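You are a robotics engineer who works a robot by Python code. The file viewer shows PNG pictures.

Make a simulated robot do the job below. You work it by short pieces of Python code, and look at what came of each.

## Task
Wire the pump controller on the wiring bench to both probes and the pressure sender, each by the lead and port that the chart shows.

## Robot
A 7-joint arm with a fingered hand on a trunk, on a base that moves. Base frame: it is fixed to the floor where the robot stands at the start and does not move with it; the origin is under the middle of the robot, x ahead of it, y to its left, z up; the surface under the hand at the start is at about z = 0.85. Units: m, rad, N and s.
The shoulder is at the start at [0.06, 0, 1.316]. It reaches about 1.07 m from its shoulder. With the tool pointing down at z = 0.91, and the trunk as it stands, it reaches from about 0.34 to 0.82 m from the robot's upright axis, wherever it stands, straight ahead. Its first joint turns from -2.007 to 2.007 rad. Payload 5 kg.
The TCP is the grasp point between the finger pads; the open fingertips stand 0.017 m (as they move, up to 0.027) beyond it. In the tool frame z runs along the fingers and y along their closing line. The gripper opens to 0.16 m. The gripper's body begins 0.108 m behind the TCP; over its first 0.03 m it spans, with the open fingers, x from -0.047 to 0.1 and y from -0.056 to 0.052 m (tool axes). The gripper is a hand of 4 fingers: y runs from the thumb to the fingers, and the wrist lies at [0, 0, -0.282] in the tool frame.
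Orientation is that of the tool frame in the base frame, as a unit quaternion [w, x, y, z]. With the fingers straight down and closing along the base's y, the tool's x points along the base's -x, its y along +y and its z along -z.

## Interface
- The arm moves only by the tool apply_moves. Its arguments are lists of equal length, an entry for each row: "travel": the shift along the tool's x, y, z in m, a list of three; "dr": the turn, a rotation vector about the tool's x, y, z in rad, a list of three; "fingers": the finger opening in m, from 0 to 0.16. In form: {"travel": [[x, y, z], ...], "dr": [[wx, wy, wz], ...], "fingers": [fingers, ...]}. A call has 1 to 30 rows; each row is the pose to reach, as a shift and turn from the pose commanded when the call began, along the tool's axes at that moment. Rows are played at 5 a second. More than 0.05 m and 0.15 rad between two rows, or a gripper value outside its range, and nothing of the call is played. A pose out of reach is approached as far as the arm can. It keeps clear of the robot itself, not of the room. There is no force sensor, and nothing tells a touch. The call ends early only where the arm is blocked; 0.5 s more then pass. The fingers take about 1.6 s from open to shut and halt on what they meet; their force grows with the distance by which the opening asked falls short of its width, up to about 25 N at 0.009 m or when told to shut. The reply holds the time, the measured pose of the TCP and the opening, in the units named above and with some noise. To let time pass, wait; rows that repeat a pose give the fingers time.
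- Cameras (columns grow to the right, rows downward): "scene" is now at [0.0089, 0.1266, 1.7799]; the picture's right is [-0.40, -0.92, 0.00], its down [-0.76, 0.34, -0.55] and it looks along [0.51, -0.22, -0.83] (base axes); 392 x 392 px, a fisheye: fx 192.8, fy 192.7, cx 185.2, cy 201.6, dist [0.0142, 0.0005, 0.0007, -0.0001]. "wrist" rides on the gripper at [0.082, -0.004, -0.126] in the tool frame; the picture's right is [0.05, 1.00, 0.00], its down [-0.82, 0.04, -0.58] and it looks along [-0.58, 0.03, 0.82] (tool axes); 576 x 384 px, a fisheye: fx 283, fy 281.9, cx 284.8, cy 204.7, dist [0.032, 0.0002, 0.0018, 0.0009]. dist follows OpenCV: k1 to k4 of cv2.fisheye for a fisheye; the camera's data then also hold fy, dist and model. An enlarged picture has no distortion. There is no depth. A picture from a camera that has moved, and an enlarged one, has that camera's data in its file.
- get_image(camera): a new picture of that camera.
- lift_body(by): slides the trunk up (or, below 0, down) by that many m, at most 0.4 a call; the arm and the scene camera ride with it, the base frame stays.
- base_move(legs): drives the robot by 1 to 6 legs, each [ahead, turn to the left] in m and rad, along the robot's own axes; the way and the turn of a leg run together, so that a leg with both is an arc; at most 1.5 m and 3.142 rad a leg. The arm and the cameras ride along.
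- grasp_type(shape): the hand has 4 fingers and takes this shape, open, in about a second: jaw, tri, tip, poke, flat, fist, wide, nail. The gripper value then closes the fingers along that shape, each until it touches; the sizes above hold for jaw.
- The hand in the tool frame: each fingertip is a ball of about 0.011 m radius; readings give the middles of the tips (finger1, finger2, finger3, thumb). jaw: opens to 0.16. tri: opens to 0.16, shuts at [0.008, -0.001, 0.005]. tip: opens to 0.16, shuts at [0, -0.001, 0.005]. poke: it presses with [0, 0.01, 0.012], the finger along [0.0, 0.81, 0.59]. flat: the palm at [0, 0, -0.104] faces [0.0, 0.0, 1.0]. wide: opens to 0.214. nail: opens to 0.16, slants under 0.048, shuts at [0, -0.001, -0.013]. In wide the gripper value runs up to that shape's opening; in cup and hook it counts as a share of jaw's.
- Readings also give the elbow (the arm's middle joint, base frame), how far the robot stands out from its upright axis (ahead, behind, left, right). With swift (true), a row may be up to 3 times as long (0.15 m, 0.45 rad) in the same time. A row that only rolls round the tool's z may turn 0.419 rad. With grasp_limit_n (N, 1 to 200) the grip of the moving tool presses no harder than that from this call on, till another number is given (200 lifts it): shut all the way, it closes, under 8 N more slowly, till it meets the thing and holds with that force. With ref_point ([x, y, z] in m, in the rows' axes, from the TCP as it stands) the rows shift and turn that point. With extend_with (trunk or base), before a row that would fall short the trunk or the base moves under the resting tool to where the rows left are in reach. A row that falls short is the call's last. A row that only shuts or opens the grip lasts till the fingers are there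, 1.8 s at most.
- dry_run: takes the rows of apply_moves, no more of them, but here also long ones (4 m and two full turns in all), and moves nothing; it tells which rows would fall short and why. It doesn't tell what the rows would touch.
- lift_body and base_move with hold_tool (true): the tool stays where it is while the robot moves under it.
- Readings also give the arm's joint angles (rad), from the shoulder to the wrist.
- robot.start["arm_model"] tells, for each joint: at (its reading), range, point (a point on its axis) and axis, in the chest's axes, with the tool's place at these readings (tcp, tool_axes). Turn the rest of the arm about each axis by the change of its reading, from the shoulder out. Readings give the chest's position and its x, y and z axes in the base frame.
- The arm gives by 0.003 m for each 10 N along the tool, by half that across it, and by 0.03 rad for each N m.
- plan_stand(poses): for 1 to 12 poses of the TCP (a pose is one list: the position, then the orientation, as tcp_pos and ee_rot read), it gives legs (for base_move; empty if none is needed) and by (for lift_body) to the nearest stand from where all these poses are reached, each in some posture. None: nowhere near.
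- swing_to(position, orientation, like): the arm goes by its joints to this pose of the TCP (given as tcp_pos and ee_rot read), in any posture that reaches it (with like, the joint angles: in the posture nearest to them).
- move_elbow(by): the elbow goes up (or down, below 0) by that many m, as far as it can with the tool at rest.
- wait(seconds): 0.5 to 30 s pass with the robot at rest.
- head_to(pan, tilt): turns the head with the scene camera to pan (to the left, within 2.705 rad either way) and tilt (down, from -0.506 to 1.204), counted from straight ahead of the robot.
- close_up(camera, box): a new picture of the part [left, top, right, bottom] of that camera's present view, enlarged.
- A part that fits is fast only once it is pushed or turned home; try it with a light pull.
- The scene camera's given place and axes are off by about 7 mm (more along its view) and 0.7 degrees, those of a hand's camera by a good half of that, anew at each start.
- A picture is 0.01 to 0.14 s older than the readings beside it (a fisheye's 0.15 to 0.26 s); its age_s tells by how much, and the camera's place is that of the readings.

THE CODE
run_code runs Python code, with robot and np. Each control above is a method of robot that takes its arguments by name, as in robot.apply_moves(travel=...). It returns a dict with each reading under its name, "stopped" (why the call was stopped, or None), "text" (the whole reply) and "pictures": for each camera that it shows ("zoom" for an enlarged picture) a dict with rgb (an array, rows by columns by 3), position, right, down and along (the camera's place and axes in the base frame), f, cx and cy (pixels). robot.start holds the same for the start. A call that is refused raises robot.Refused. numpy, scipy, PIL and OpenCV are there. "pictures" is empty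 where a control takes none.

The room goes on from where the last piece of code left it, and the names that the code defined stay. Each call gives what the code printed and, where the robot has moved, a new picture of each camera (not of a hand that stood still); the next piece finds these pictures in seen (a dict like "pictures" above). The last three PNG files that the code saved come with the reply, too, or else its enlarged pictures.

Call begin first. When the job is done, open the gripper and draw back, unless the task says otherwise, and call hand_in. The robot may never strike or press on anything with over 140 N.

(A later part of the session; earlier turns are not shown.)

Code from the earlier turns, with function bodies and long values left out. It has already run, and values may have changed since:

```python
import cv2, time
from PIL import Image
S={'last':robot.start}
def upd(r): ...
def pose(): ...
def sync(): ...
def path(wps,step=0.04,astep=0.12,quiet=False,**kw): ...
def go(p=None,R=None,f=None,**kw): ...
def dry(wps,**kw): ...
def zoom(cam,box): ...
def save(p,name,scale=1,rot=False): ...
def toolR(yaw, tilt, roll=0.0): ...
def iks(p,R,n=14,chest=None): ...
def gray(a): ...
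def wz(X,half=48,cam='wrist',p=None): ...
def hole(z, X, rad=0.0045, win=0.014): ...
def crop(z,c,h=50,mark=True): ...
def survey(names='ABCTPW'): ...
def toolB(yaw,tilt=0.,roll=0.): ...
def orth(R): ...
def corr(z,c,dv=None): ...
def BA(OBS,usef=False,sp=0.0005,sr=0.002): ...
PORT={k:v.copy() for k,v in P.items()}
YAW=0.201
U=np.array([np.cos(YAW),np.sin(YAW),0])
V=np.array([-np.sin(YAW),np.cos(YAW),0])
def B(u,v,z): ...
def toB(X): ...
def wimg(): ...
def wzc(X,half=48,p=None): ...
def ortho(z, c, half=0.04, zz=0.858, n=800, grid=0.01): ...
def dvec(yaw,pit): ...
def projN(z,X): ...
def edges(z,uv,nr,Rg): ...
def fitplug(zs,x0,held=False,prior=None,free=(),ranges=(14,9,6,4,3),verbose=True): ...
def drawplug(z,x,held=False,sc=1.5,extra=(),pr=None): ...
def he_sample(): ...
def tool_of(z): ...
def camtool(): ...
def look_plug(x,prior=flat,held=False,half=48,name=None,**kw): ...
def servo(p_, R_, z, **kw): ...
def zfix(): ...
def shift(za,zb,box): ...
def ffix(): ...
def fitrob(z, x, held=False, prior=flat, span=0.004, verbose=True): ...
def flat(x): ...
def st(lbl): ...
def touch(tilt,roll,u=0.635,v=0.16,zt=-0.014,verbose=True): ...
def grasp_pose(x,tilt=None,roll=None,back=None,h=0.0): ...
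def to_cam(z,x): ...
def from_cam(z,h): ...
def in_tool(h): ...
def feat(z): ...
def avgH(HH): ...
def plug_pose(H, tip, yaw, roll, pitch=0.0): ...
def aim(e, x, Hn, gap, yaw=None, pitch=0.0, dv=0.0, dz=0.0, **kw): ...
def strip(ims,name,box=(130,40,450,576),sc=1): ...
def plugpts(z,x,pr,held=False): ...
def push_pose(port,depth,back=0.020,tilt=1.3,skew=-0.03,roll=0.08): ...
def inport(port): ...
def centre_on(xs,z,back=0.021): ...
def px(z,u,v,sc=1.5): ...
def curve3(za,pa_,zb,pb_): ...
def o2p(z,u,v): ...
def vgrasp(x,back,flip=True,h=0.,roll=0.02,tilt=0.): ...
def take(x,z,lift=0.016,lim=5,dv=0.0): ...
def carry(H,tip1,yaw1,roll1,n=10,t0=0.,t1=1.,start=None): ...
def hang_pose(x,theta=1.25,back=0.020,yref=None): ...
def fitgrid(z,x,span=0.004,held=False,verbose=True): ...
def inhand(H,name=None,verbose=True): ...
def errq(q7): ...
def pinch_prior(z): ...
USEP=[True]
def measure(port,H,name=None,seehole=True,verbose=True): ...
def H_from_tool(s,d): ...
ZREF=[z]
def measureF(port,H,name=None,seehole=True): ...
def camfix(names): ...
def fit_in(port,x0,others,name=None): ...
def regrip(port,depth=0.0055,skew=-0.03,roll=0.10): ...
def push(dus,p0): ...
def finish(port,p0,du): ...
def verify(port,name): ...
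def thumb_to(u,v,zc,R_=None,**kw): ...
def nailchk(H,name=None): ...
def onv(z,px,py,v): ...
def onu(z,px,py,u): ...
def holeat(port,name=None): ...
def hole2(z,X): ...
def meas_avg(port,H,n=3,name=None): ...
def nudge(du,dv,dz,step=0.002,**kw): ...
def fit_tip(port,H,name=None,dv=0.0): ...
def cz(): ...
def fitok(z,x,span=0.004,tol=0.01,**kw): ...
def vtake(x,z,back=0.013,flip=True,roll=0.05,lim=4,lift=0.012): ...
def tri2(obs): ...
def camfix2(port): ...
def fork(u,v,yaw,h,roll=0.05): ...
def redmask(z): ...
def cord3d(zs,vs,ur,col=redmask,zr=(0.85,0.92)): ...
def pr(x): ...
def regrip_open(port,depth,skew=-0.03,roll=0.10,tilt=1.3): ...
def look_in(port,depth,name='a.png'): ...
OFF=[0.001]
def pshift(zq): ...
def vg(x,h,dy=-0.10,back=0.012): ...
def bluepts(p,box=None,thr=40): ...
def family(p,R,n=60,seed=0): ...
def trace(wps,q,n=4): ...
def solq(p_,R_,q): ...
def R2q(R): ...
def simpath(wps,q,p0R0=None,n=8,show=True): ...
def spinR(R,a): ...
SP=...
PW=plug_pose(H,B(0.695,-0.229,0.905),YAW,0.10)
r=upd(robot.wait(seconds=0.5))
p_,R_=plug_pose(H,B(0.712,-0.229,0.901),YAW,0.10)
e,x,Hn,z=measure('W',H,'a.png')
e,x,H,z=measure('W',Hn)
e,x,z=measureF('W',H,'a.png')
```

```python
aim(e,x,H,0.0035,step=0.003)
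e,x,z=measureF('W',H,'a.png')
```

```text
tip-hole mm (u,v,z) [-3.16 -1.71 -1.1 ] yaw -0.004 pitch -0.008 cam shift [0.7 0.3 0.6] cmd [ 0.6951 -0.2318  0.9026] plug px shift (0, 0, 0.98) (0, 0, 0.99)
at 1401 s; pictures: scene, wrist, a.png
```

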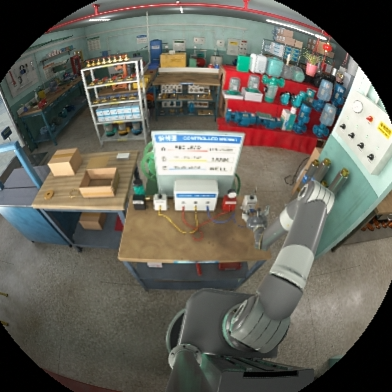

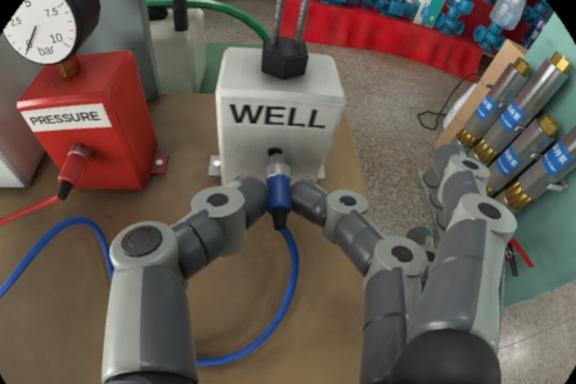

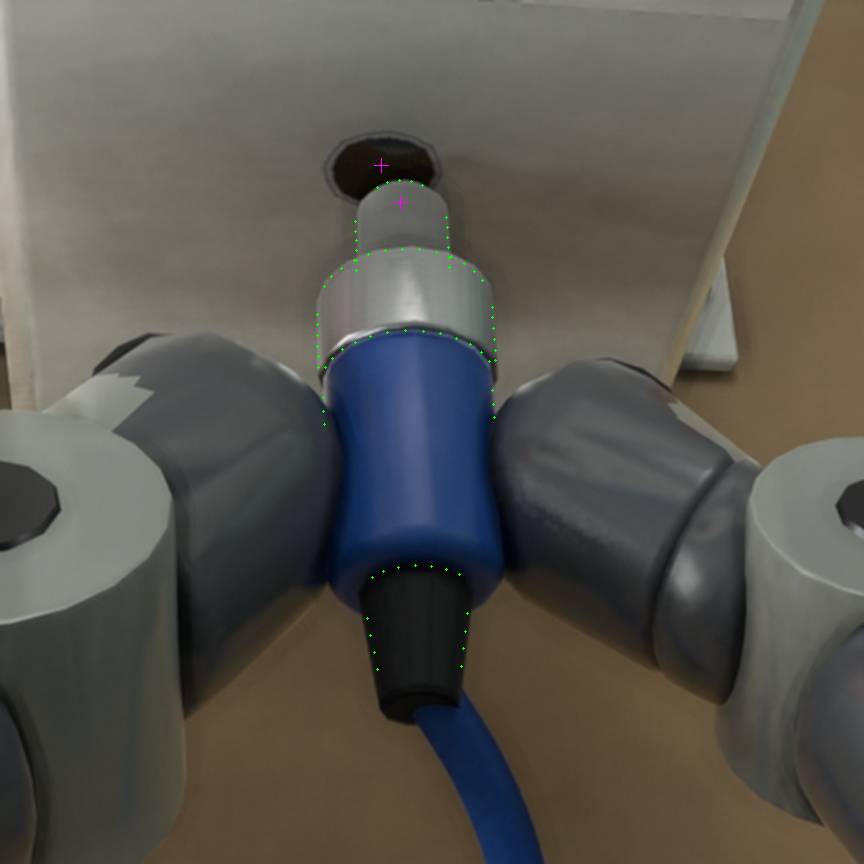

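```python
r=nudge(1.0,1.4,0.7); e,x,z=measureF('W',H,'a.png',seehole=False)
```

```text
tip-hole mm (u,v,z) [-1.68  0.09  1.42] yaw -0.004 pitch -0.007 cam shift [0. 0. 0.] cmd [ 0.6961 -0.2304  0.9033] plug px shift (0, 0, 0.97) (0, 0, 0.99)
at 1402 s; pictures: scene, wrist, a.png
```

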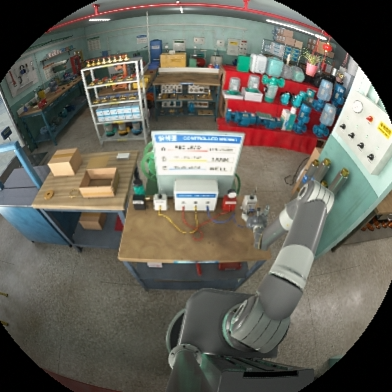

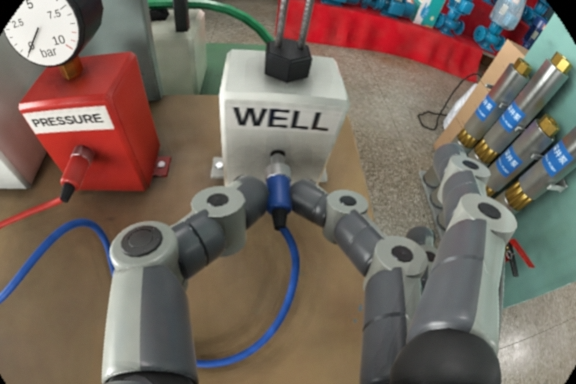

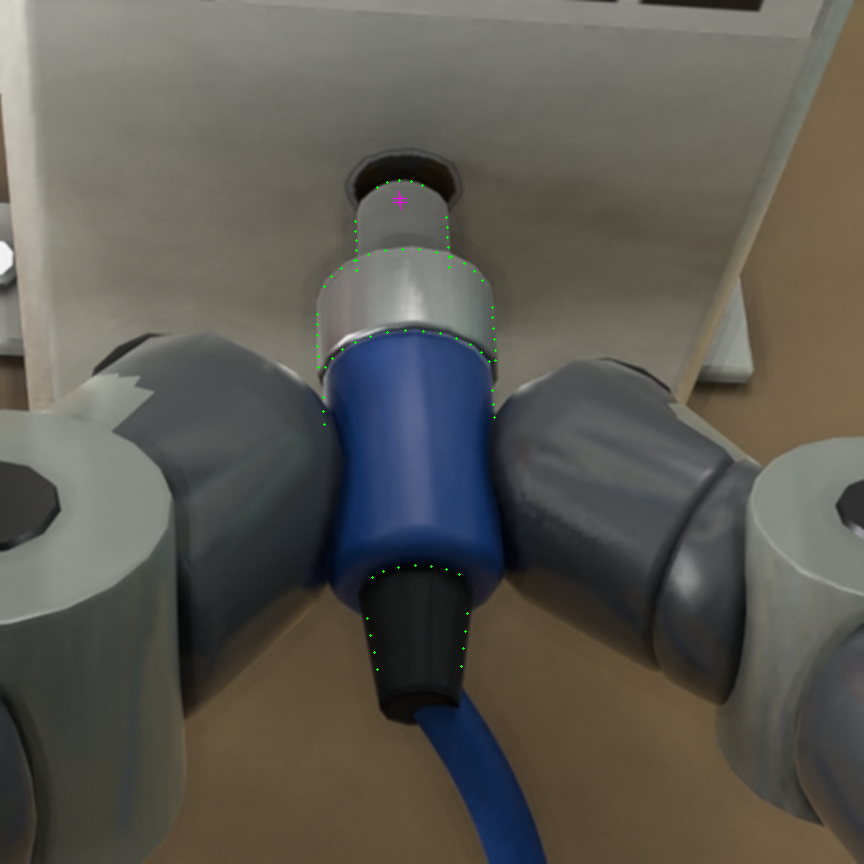

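```python
r=nudge(4.0,-0.2,-0.4,step=0.0015); e,x,z=measureF('W',H,'a.png',seehole=False)
```

```text
tip-hole mm (u,v,z) [2.86 0.99 0.68] yaw -0.003 pitch -0.007 cam shift [0. 0. 0.] cmd [ 0.7001 -0.2306  0.9029] plug px shift (0, 0, 0.91) (0, 0, 1.0)
at 1403 s; pictures: scene, wrist, a.png
```

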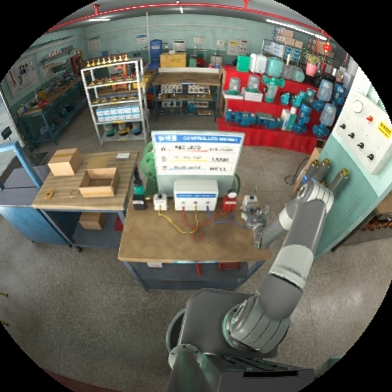

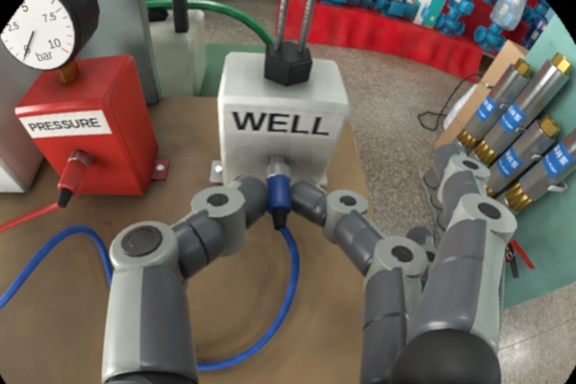

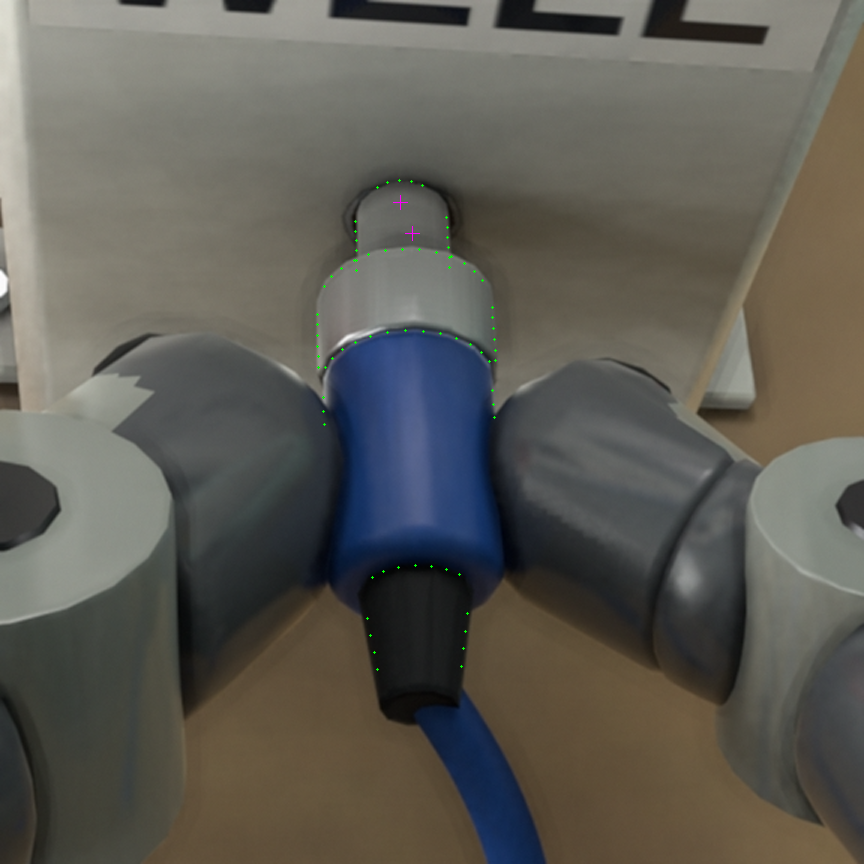

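```python
r=nudge(2.5,0.2,-0.1,step=0.0012,grasp_limit_n=14); print(r['width']); e,x,z=measureF('W',H,'a.png',seehole=False)
```

```text
0.0089
tip-hole mm (u,v,z) [ 4.92  0.84 -0.48] yaw -0.005 pitch -0.006 cam shift [0. 0. 0.] cmd [ 0.7026 -0.2304  0.9028] plug px shift (2, 2, 0.88) (1, 0, 0.99)
at 1405 s; pictures: scene, wrist, a.png
```

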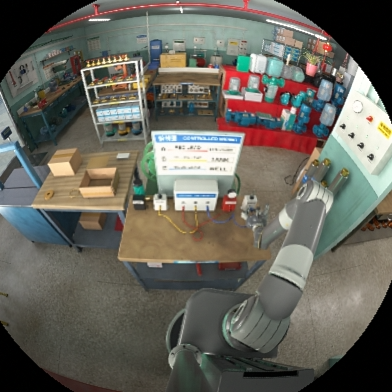

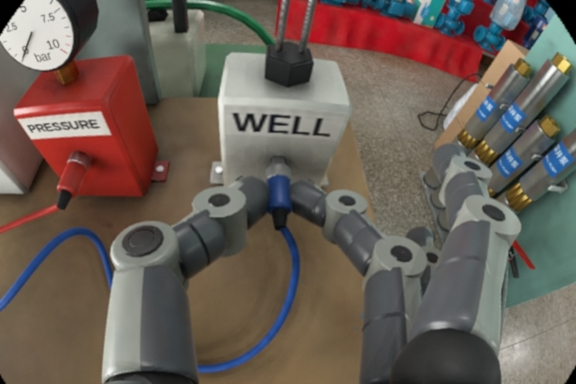

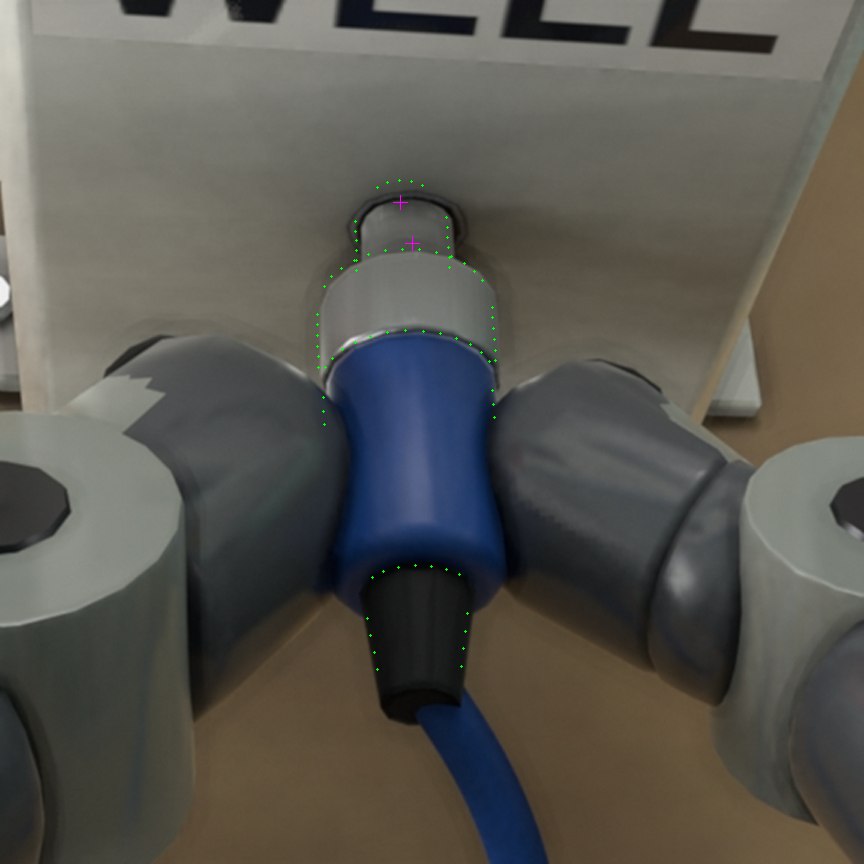

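```python
r=nudge(2.5,0.2,0.2,step=0.0012,grasp_limit_n=20); print(r['width']); e,x,za=measureF('W',H,None,seehole=False)
r=go(f=0.0,grasp_limit_n=200,quiet=True); r=upd(robot.wait(seconds=0.6)); print(r['width']); e,x,zb=measureF('W',H,None,seehole=False)
strip([za,zb],'a.png',box=(60,0,516,576))
```

```text
0.0091
tip-hole mm (u,v,z) [5.14 0.84 0.25] yaw -0.006 pitch -0.008 cam shift [0. 0. 0.] cmd [ 0.7051 -0.2302  0.903 ] plug px shift (5, 4, 0.86) (5, 1, 0.98)
0.0093
tip-hole mm (u,v,z) [5.24 0.82 0.15] yaw -0.006 pitch -0.008 cam shift [0. 0. 0.] cmd [ 0.7051 -0.2302  0.903 ] plug px shift (5, 4, 0.85) (5, 1, 0.98)
at 1407 s; pictures: scene, wrist, a.png
```

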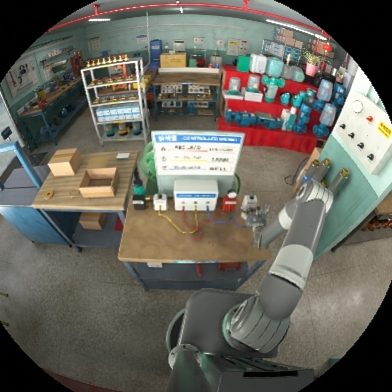

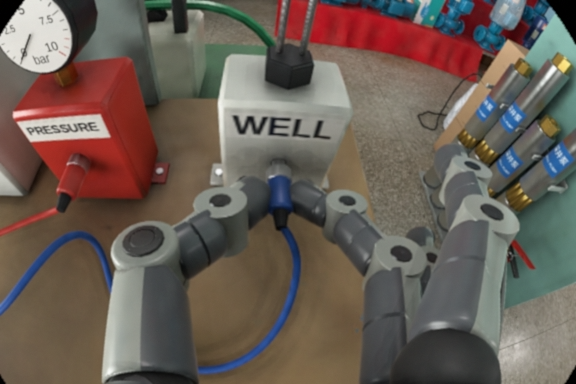

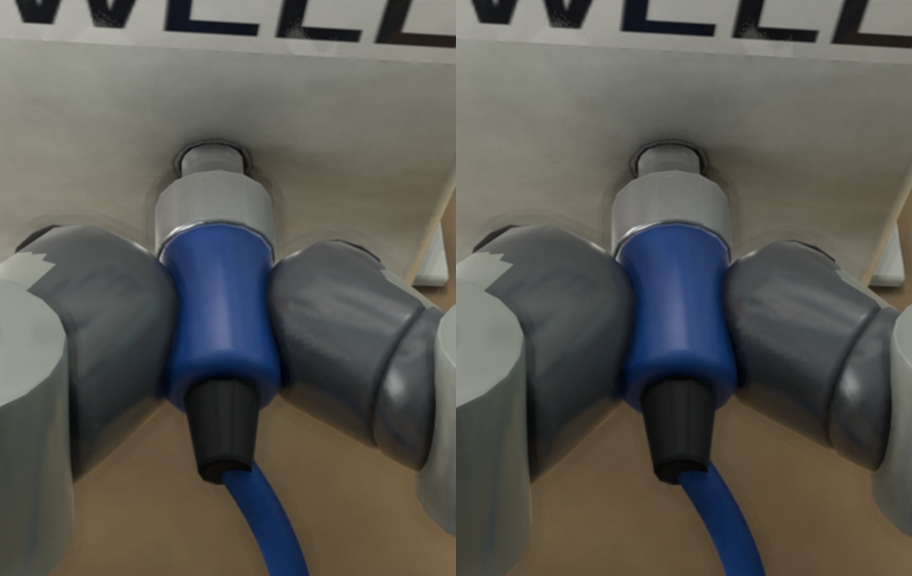

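```python
p0=S['cmd'][0]-U*0.0015+V*0.0004
ims=push([0.0065,0.0105],p0); strip(ims,'a.png',box=(60,0,516,576))
```

```text
0.0065 cam [ 0.7055 -0.2277  0.9022] meas [ 0.7057 -0.2295  0.903 ] cmd [ 0.7101 -0.2298  0.903 ] 0.0096
0.0105 cam [ 0.7075 -0.2279  0.9014] meas [ 0.7091 -0.228   0.9024] cmd [ 0.7141 -0.2298  0.903 ] 0.0093
at 1410 s; pictures: scene, wrist, a.png
```

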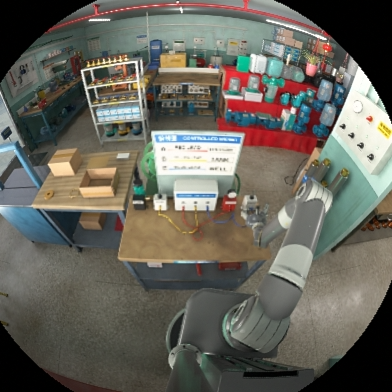

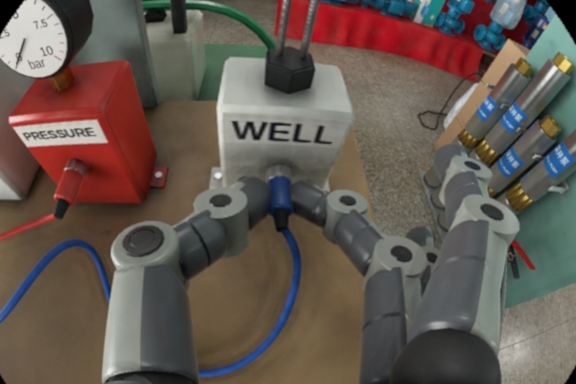

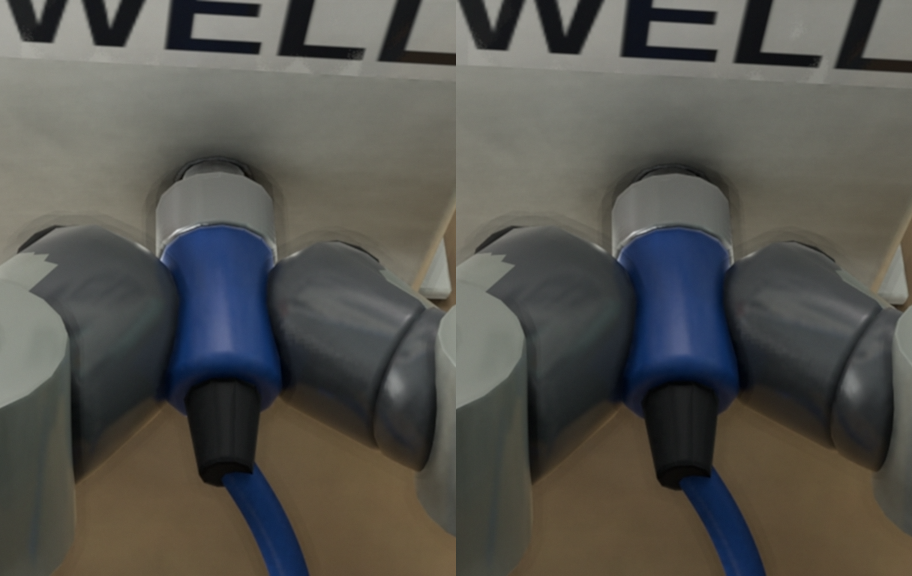

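```python
ims=ims[-1:]+push([0.0125],p0); strip(ims,'a.png',box=(60,0,516,576))
```

```text
0.0125 cam [ 0.709  -0.2279  0.9012] meas [ 0.7092 -0.2285  0.9019] cmd [ 0.7161 -0.2298  0.903 ] 0.0093
at 1411 s; pictures: scene, wrist, a.png
```

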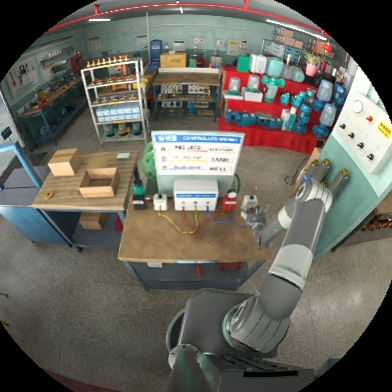

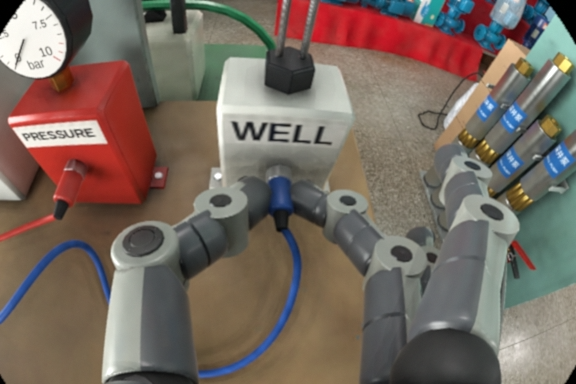

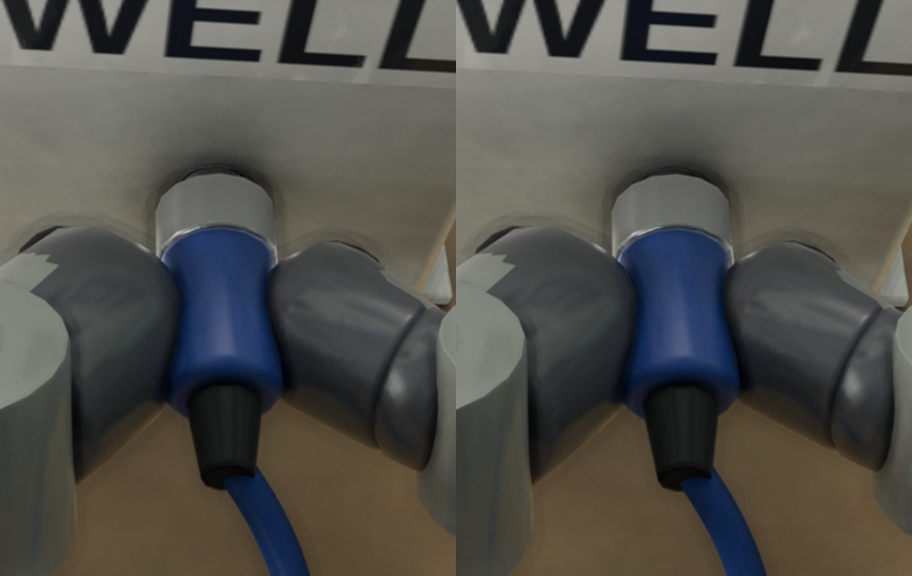

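```python
ims=ims[-1:]+push([0.014],p0); strip(ims,'a.png',box=(60,0,516,576))
```

```text
0.014 cam [ 0.7115 -0.228   0.9015] meas [ 0.7114 -0.228   0.9016] cmd [ 0.7176 -0.2298  0.903 ] 0.0098
at 1412 s; pictures: scene, wrist, a.png
```

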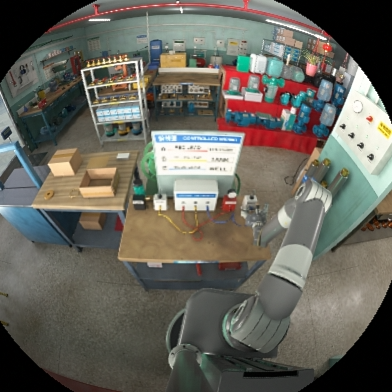

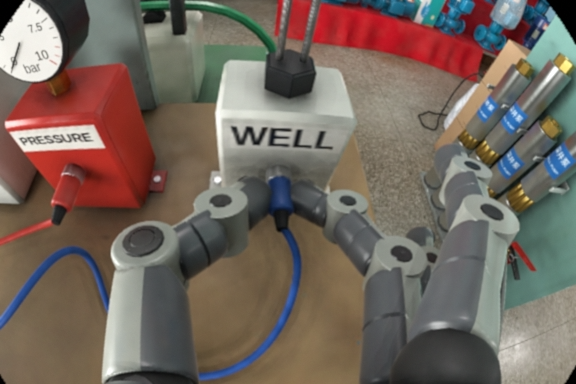

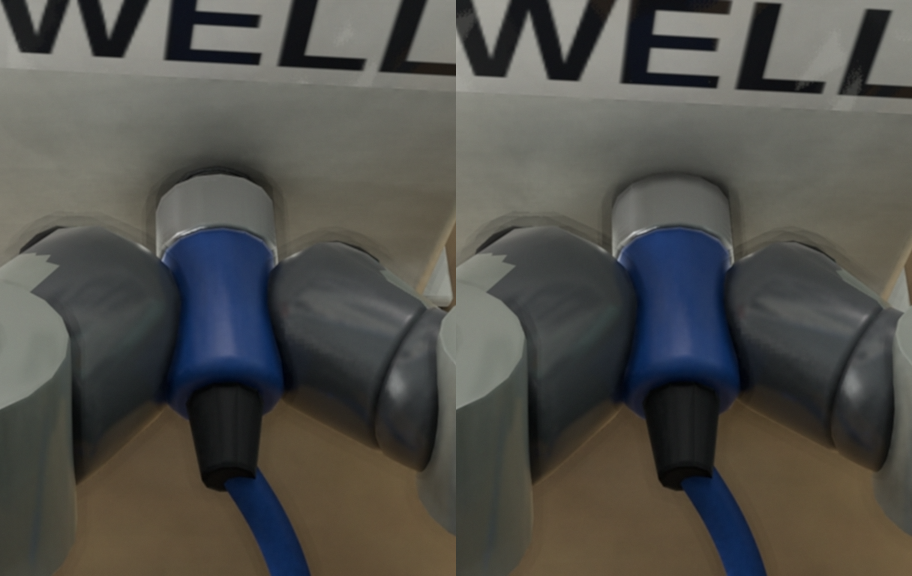

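```python
ims=finish('W',p0,0.0148); strip(ims,'a.png',box=(60,0,516,576))
```

```text
0.0148 cam [ 0.7118 -0.2282  0.9012] meas [ 0.7108 -0.2292  0.9018] cmd [ 0.7184 -0.2298  0.903 ] 0.0098
0.004924486065418733 cam [ 0.7104 -0.2279  0.9023] meas [ 0.712  -0.2301  0.902 ] cmd [ 0.7085 -0.2298  0.903 ] 0.009
at 1420 s; pictures: scene, wrist, a.png
```

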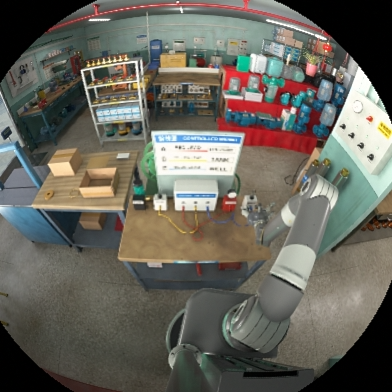

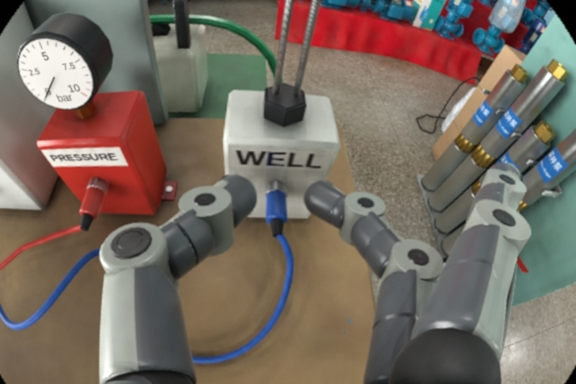

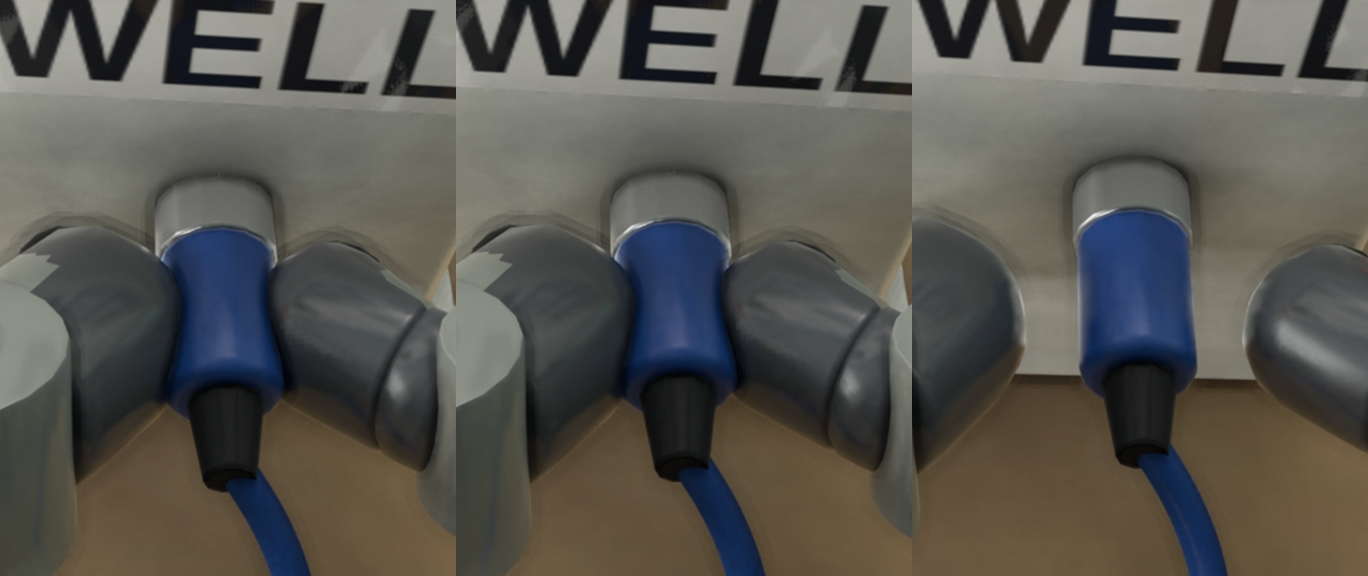

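```python
wps=[(B(0.665,toB(PORT[k])[1]+0.01,0.955),toolR(YAW,0.72,0.0)) for k in 'WPCBAT']
t=dry(wps); print(t)
assert t.startswith('every')
for k in 'WPCBAT':
    print(k,end=' '); verify(k,'v_%s.png'%k)
    if np.linalg.norm(pose()[0]-S['cmd'][0])>0.008: sync(); print('halt'); break
im=Image.new('RGB',(1500,1000))
for i,k in enumerate('TABCPW'):
    im.paste(Image.open('v_%s.png'%k).resize((500,500),Image.LANCZOS),((i%3)*500,(i//3)*500))
im.save('all.png')
```

```text
every row is in reach
fingertips at the last pose, as now bent (base frame): [[0.623, 0.33, 0.986], [0.593, 0.425, 0.952], [0.578, 0.32, 0.947], [0.581, 0.473, 0.953]]
W shoulder(uvz) [ 0.7339 -0.2284  0.8997] yaw-bench -0.017 pitch -0.000 med res 0.70 n 56 sd [0.  0.1 0.1 3.6 1. ] {}
P shoulder(uvz) [ 0.7338 -0.0988  0.8998] yaw-bench -0.007 pitch -0.000 med res 0.75 n 74 sd [0.  0.1 0.  2.9 1.1] {}
C shoulder(uvz) [0.7335 0.0364 0.8999] yaw-bench 0.004 pitch 0.000 med res 0.24 n 53 sd [0.  0.1 0.  2.9 1. ] {}
B shoulder(uvz) [0.7328 0.1066 0.9001] yaw-bench -0.005 pitch -0.000 med res 0.53 n 61 sd [0.  0.1 0.1 3.1 1. ] {}
A shoulder(uvz) [0.7339 0.1761 0.9001] yaw-bench -0.001 pitch 0.000 med res 0.45 n 59 sd [0.  0.1 0.  3.1 1. ] {}
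T shoulder(uvz) [0.7318 0.3119 0.9003] yaw-bench 0.020 pitch 0.000 med res 0.52 n 60 sd [0.  0.1 0.1 4.1 1. ] {}
at 1433 s; pictures: scene, wrist, v_A.png, v_T.png, all.png
```

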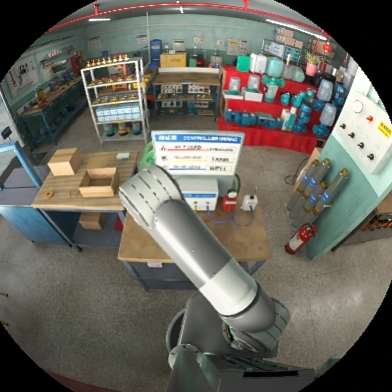

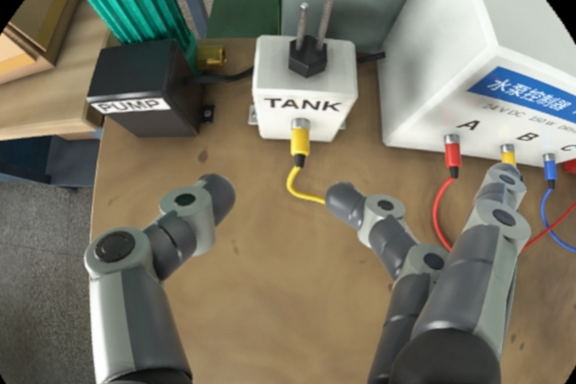

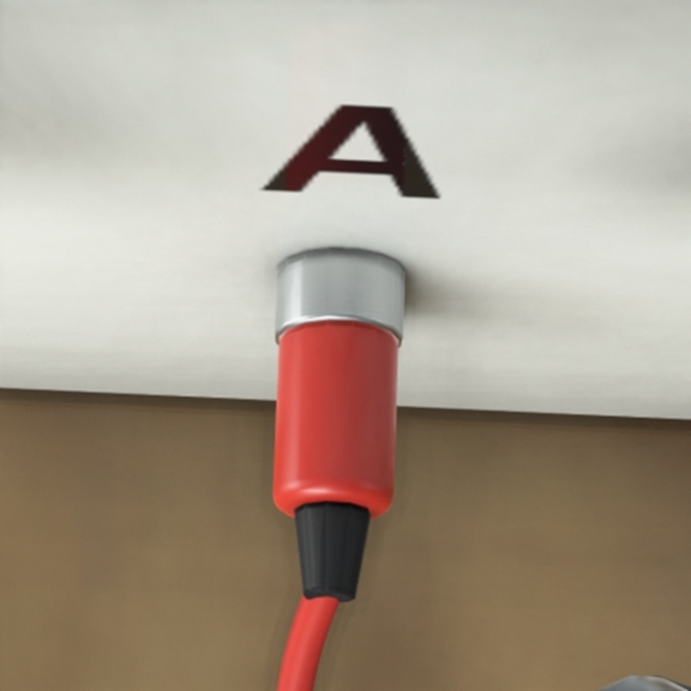

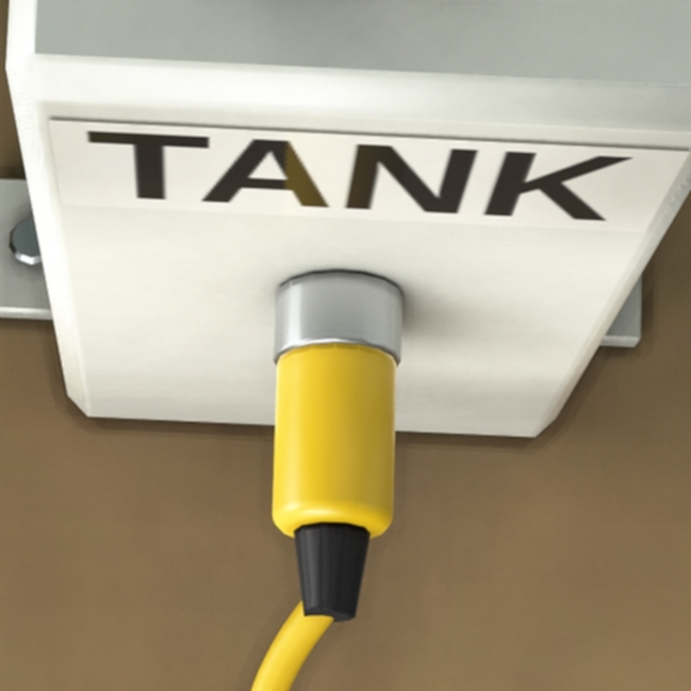

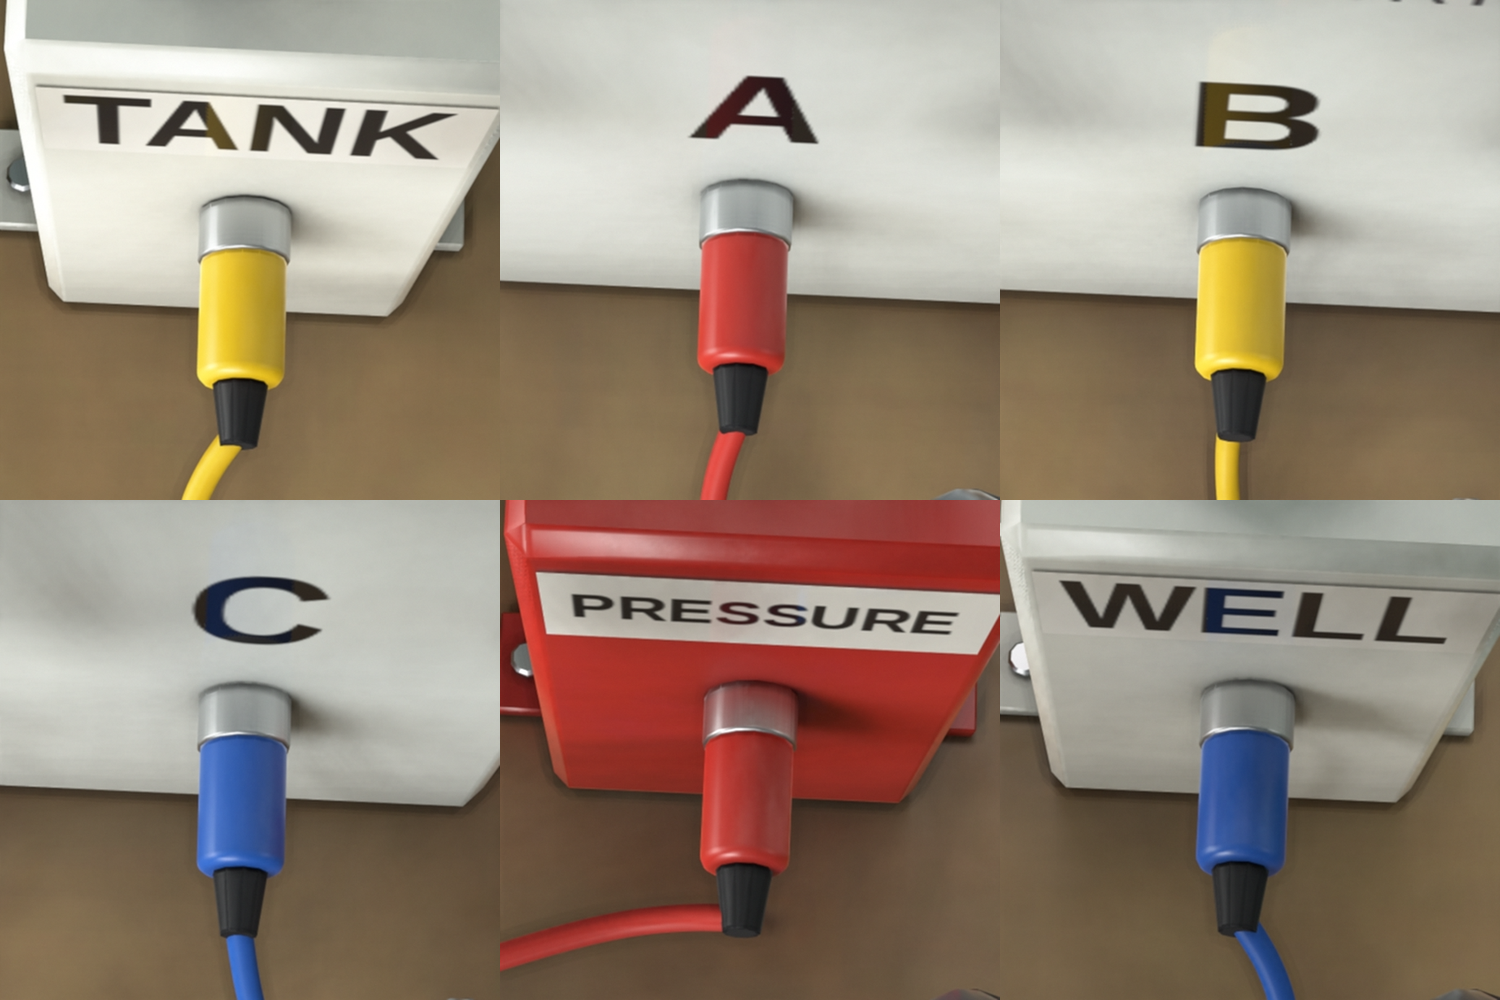

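```python
a=Image.open('v_T.png'); b=Image.open('v_W.png'); print(a.size,b.size)
im=Image.new('RGB',(1400,1000))
im.paste(a.crop((200,100,480,500)).resize((700,1000),Image.LANCZOS),(0,0)); im.paste(b.crop((200,80,480,480)).resize((700,1000),Image.LANCZOS),(700,0)); im.save('cmp.png')
for nm,I in (('T',a),('W',b)):
    g=np.asarray(I.convert('L')).astype(float)
    for xs in ((335,347),(200,230),(450,480)):
        pr=g[150:470,xs[0]:xs[1]].mean(1); dg=np.gradient(cv2.GaussianBlur(pr[:,None],(0,0),1.0)[:,0])
        pk=[(i+150,round(dg[i],1)) for i in range(2,len(dg)-2) if abs(dg[i])>2.5 and abs(dg[i])==np.abs(dg[i-2:i+3]).max()]
        print(nm,xs,pk)
WB=[(B(0.58,0.28,1.02),toolR(YAW,0.6,0)),(B(0.55,-0.05,1.08),toolR(YAW,0.6,0)),(B(0.50,-0.32,1.10),toolR(YAW-0.2,0.7,0))]
print(dry(WB))
```

```text
(691, 691) (691, 691)
T (335, 347) [(208, np.float64(5.9)), (268, np.float64(-30.7)), (273, np.float64(12.0)), (277, np.float64(9.5)), (338, np.float64(16.6)), (342, np.float64(-20.9)), (348, np.float64(8.8))]
T (200, 230) [(173, np.float64(-5.1)), (179, np.float64(-5.1)), (187, np.float64(-5.3)), (192, np.float64(-5.1)), (201, np.float64(43.5)), (422, np.float64(-34.3)), (434, np.float64(4.6))]
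T (450, 480) [(213, np.float64(12.9)), (433, np.float64(-32.0)), (445, np.float64(4.8))]
W (335, 347) [(159, np.float64(33.3)), (177, np.float64(-33.5)), (185, np.float64(33.3)), (197, np.float64(-2.7)), (247, np.float64(-12.5)), (256, np.float64(6.8)), (313, np.float64(11.4)), (317, np.float64(-28.1)), (323, np.float64(3.2))]
W (200, 230) [(154, np.float64(-4.3)), (160, np.float64(-3.7)), (179, np.float64(31.4)), (402, np.float64(-24.5)), (414, np.float64(3.0))]
W (450, 480) [(183, np.float64(-30.9)), (191, np.float64(31.6)), (272, np.float64(-2.8)), (414, np.float64(-24.3)), (426, np.float64(3.3))]
every row is in reach
fingertips at the last pose, as now bent (base frame): [[0.569, -0.337, 1.128], [0.558, -0.25, 1.095], [0.522, -0.339, 1.091], [0.556, -0.177, 1.096]]
at 1433 s; pictures: scene, wrist, cmp.png
```

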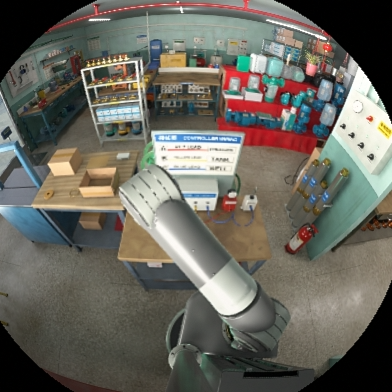

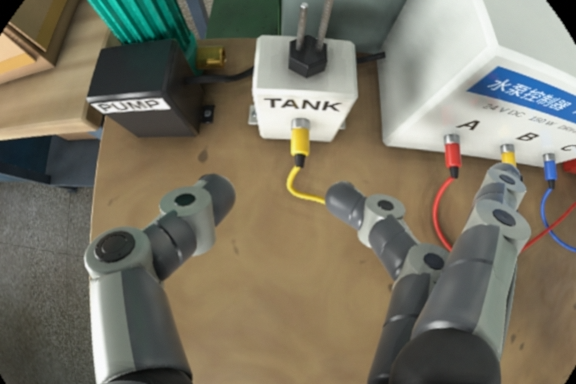

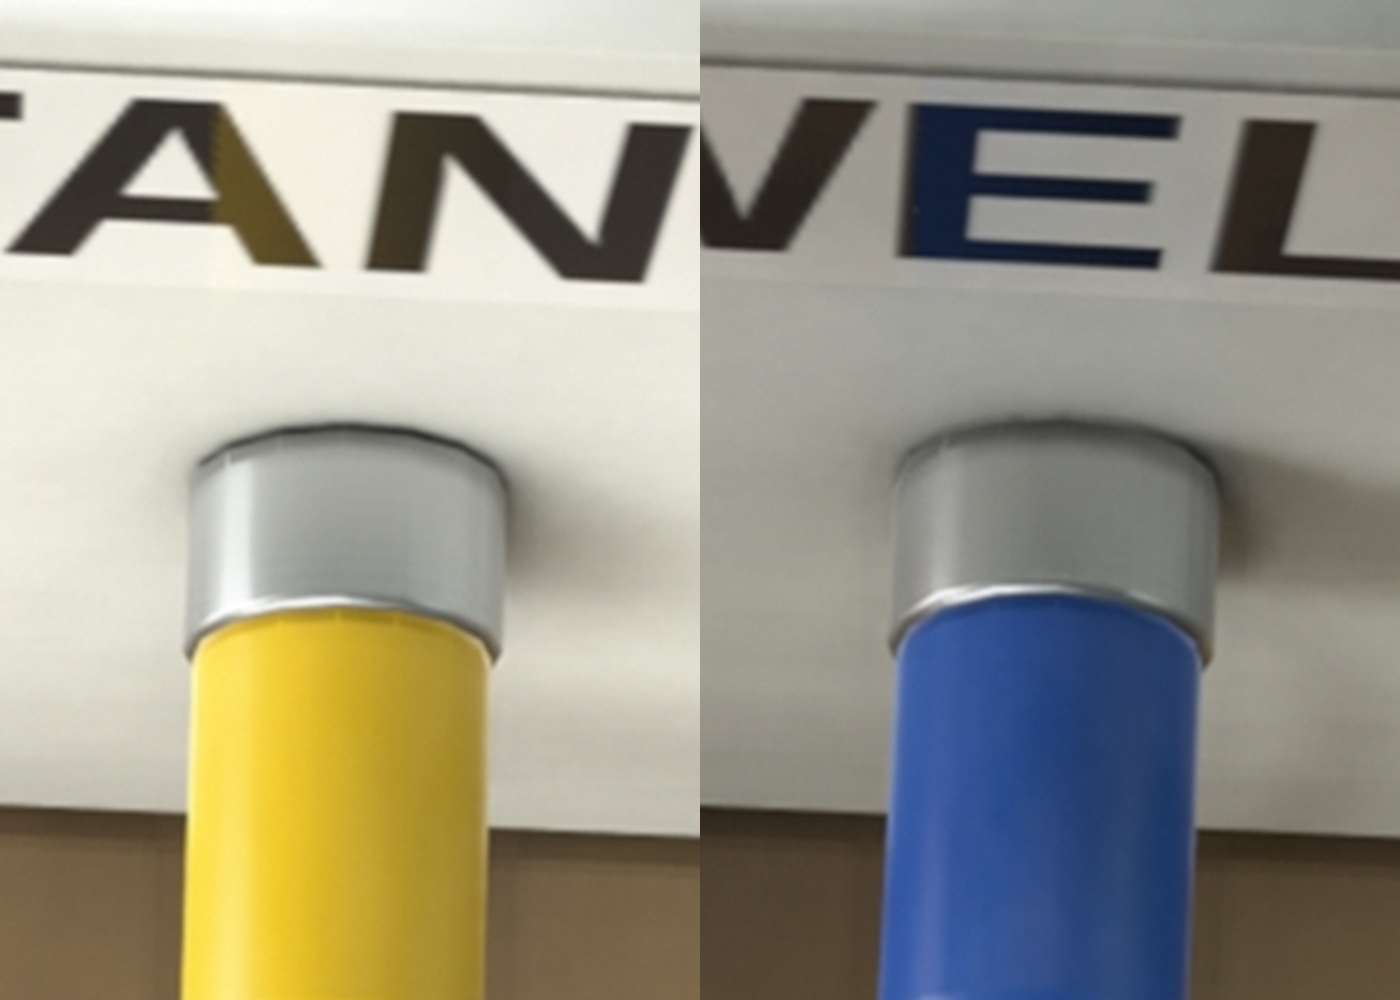

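```python
im=Image.new('RGB',(1500,1400))
for i,k in enumerate('TABCPW'):
    I=Image.open('v_%s.png'%k); g=np.asarray(I.convert('RGB')).astype(float); print(k)
    res=[]
    for xs,ys in (((335,347),(230,380)),((215,245),(370,470)),((440,470),(370,470)),((326,338),(470,545))):
        pr=cv2.GaussianBlur(g[ys[0]:ys[1],xs[0]:xs[1]].mean(1)[:,None,:],(0,0),1.0)[:,0]; dg=np.linalg.norm(np.gradient(pr,axis=0),axis=1)
        pk=[(i_+ys[0],int(dg[i_])) for i_ in range(2,len(dg)-2) if dg[i_]>9 and dg[i_]==dg[i_-2:i_+3].max()]
        print('  ',xs,pk)
    im.paste(I.crop((240,210,440,490)).resize((500,700),Image.LANCZOS),((i%3)*500,(i//3)*700))
im.save('cmp.png')
```

```text
T
   (335, 347) [(268, 52), (273, 20), (277, 16), (338, 28), (342, 46), (348, 14)]
   (215, 245) [(423, 58)]
   (440, 470) [(433, 58)]
   (326, 338) [(509, 12), (515, 14), (522, 68)]
A
   (335, 347) [(246, 38), (255, 16), (319, 61), (325, 11)]
   (215, 245) [(398, 55)]
   (440, 470) [(408, 51)]
   (326, 338) [(488, 12), (494, 16), (501, 39)]
B
   (335, 347) [(258, 44), (267, 14), (324, 26), (327, 42), (334, 12)]
   (215, 245) [(410, 54)]
   (440, 470) [(420, 52)]
   (326, 338) [(509, 63), (514, 9)]
C
   (335, 347) [(251, 25), (258, 13), (261, 13), (320, 14), (324, 46), (330, 9)]
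   (215, 245) [(404, 52)]
   (440, 470) [(415, 51)]
   (326, 338) [(499, 10), (506, 36)]
P
   (335, 347) [(248, 17), (318, 73)]
   (215, 245) [(404, 19)]
   (440, 470) [(414, 20)]
   (326, 338) [(486, 9), (493, 14), (500, 34)]
W
   (335, 347) [(247, 21), (256, 11), (313, 20), (317, 46)]
   (215, 245) [(403, 44)]
   (440, 470) [(413, 39)]
   (326, 338) [(499, 28)]
at 1433 s; pictures: cmp.png
```

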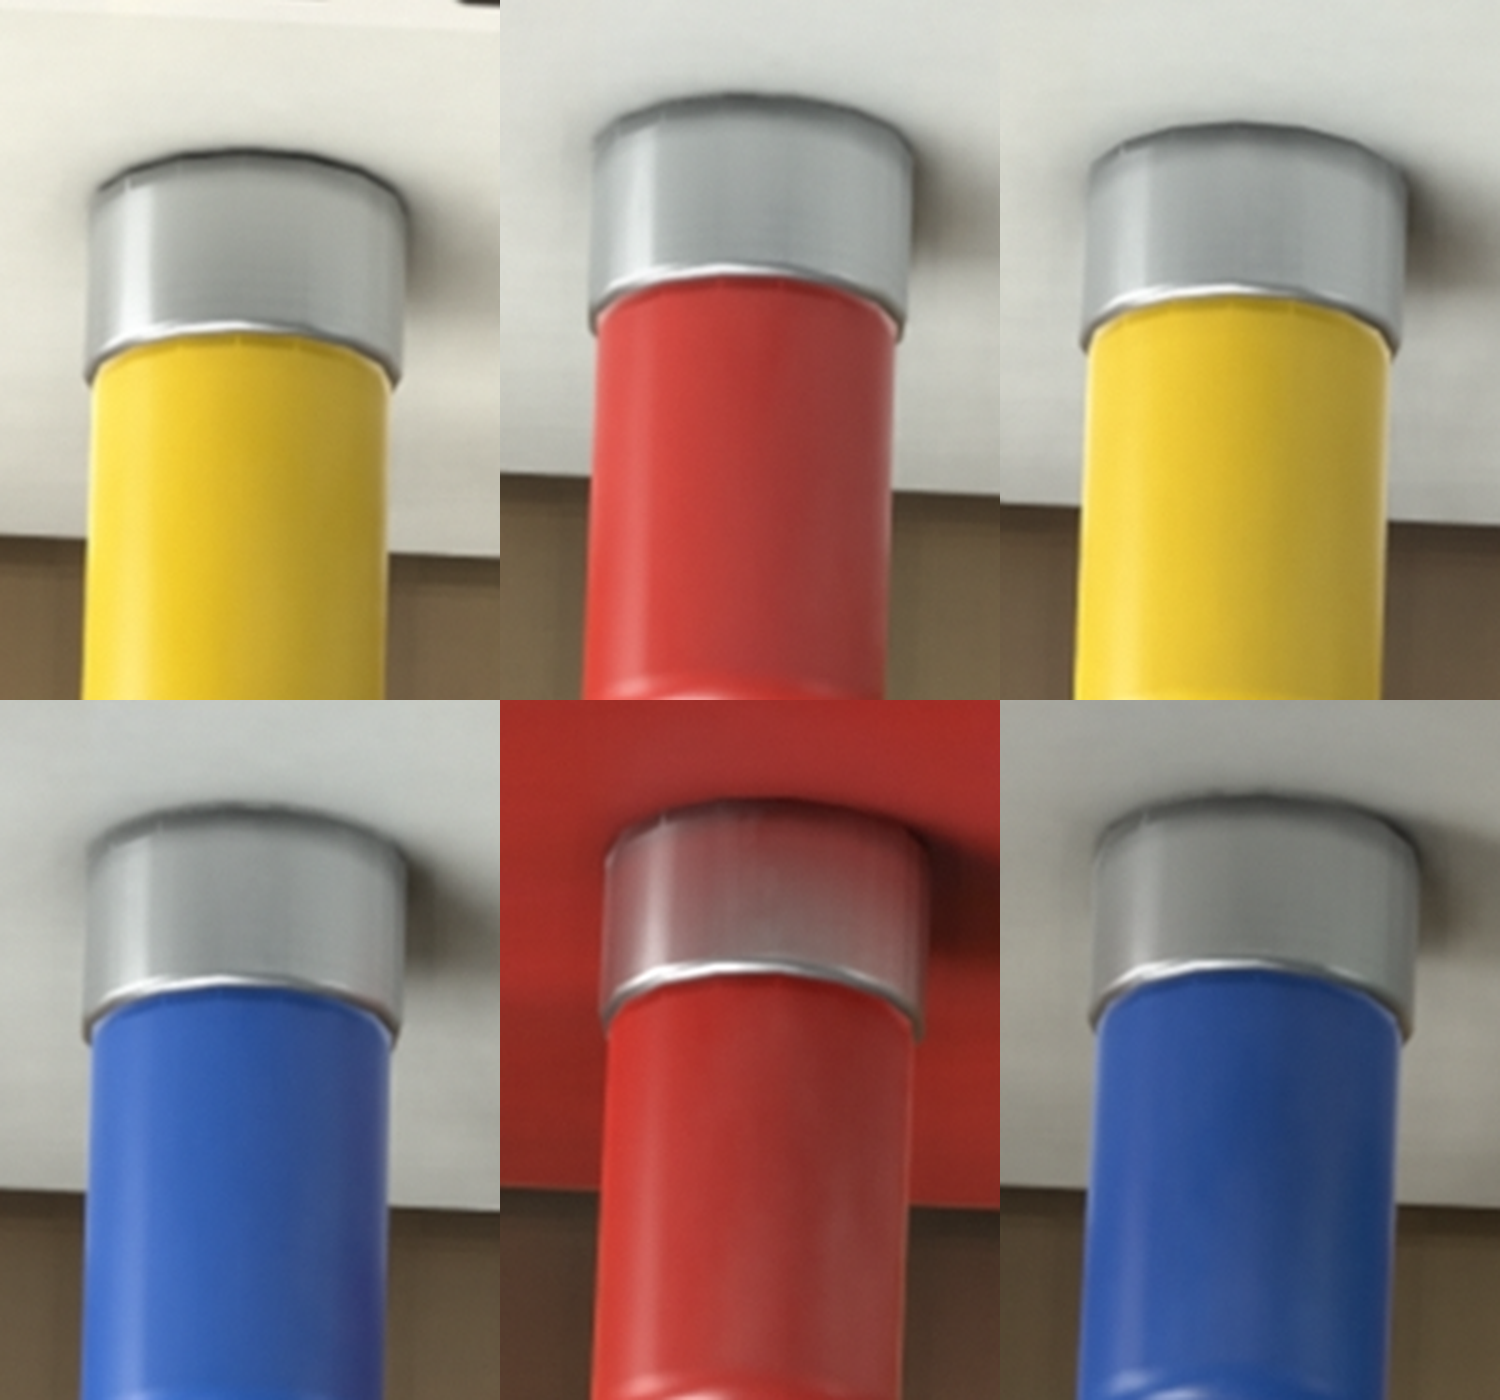

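```python
r=path(WB,step=0.03,astep=0.1); r=go(f=0.16); r=upd(robot.wait(seconds=2.0)); print(r['width'],toB(pose()[0]))
sc=zoom('scene',(135,118,275,258)); save(sc,'s.png',2.5)
sc2=zoom('scene',(150,185,265,250)); save(sc2,'s2.png',2.5)
```

```text
t 1438.4 pos [ 0.5536 -0.2156  1.1005] err(mm) [-0.2 -1.9  0.5] rot err [0.004 0.004 0.005] w 0.0499 stopped None
t 1439.7 pos [ 0.5534 -0.2155  1.1005] err(mm) [-0.4 -1.8  0.5] rot err [0.004 0.004 0.005] w 0.1585 stopped None
0.1586 [ 0.4992 -0.3216  1.1005]
at 1442 s; pictures: scene, wrist, s.png, s2.png
```

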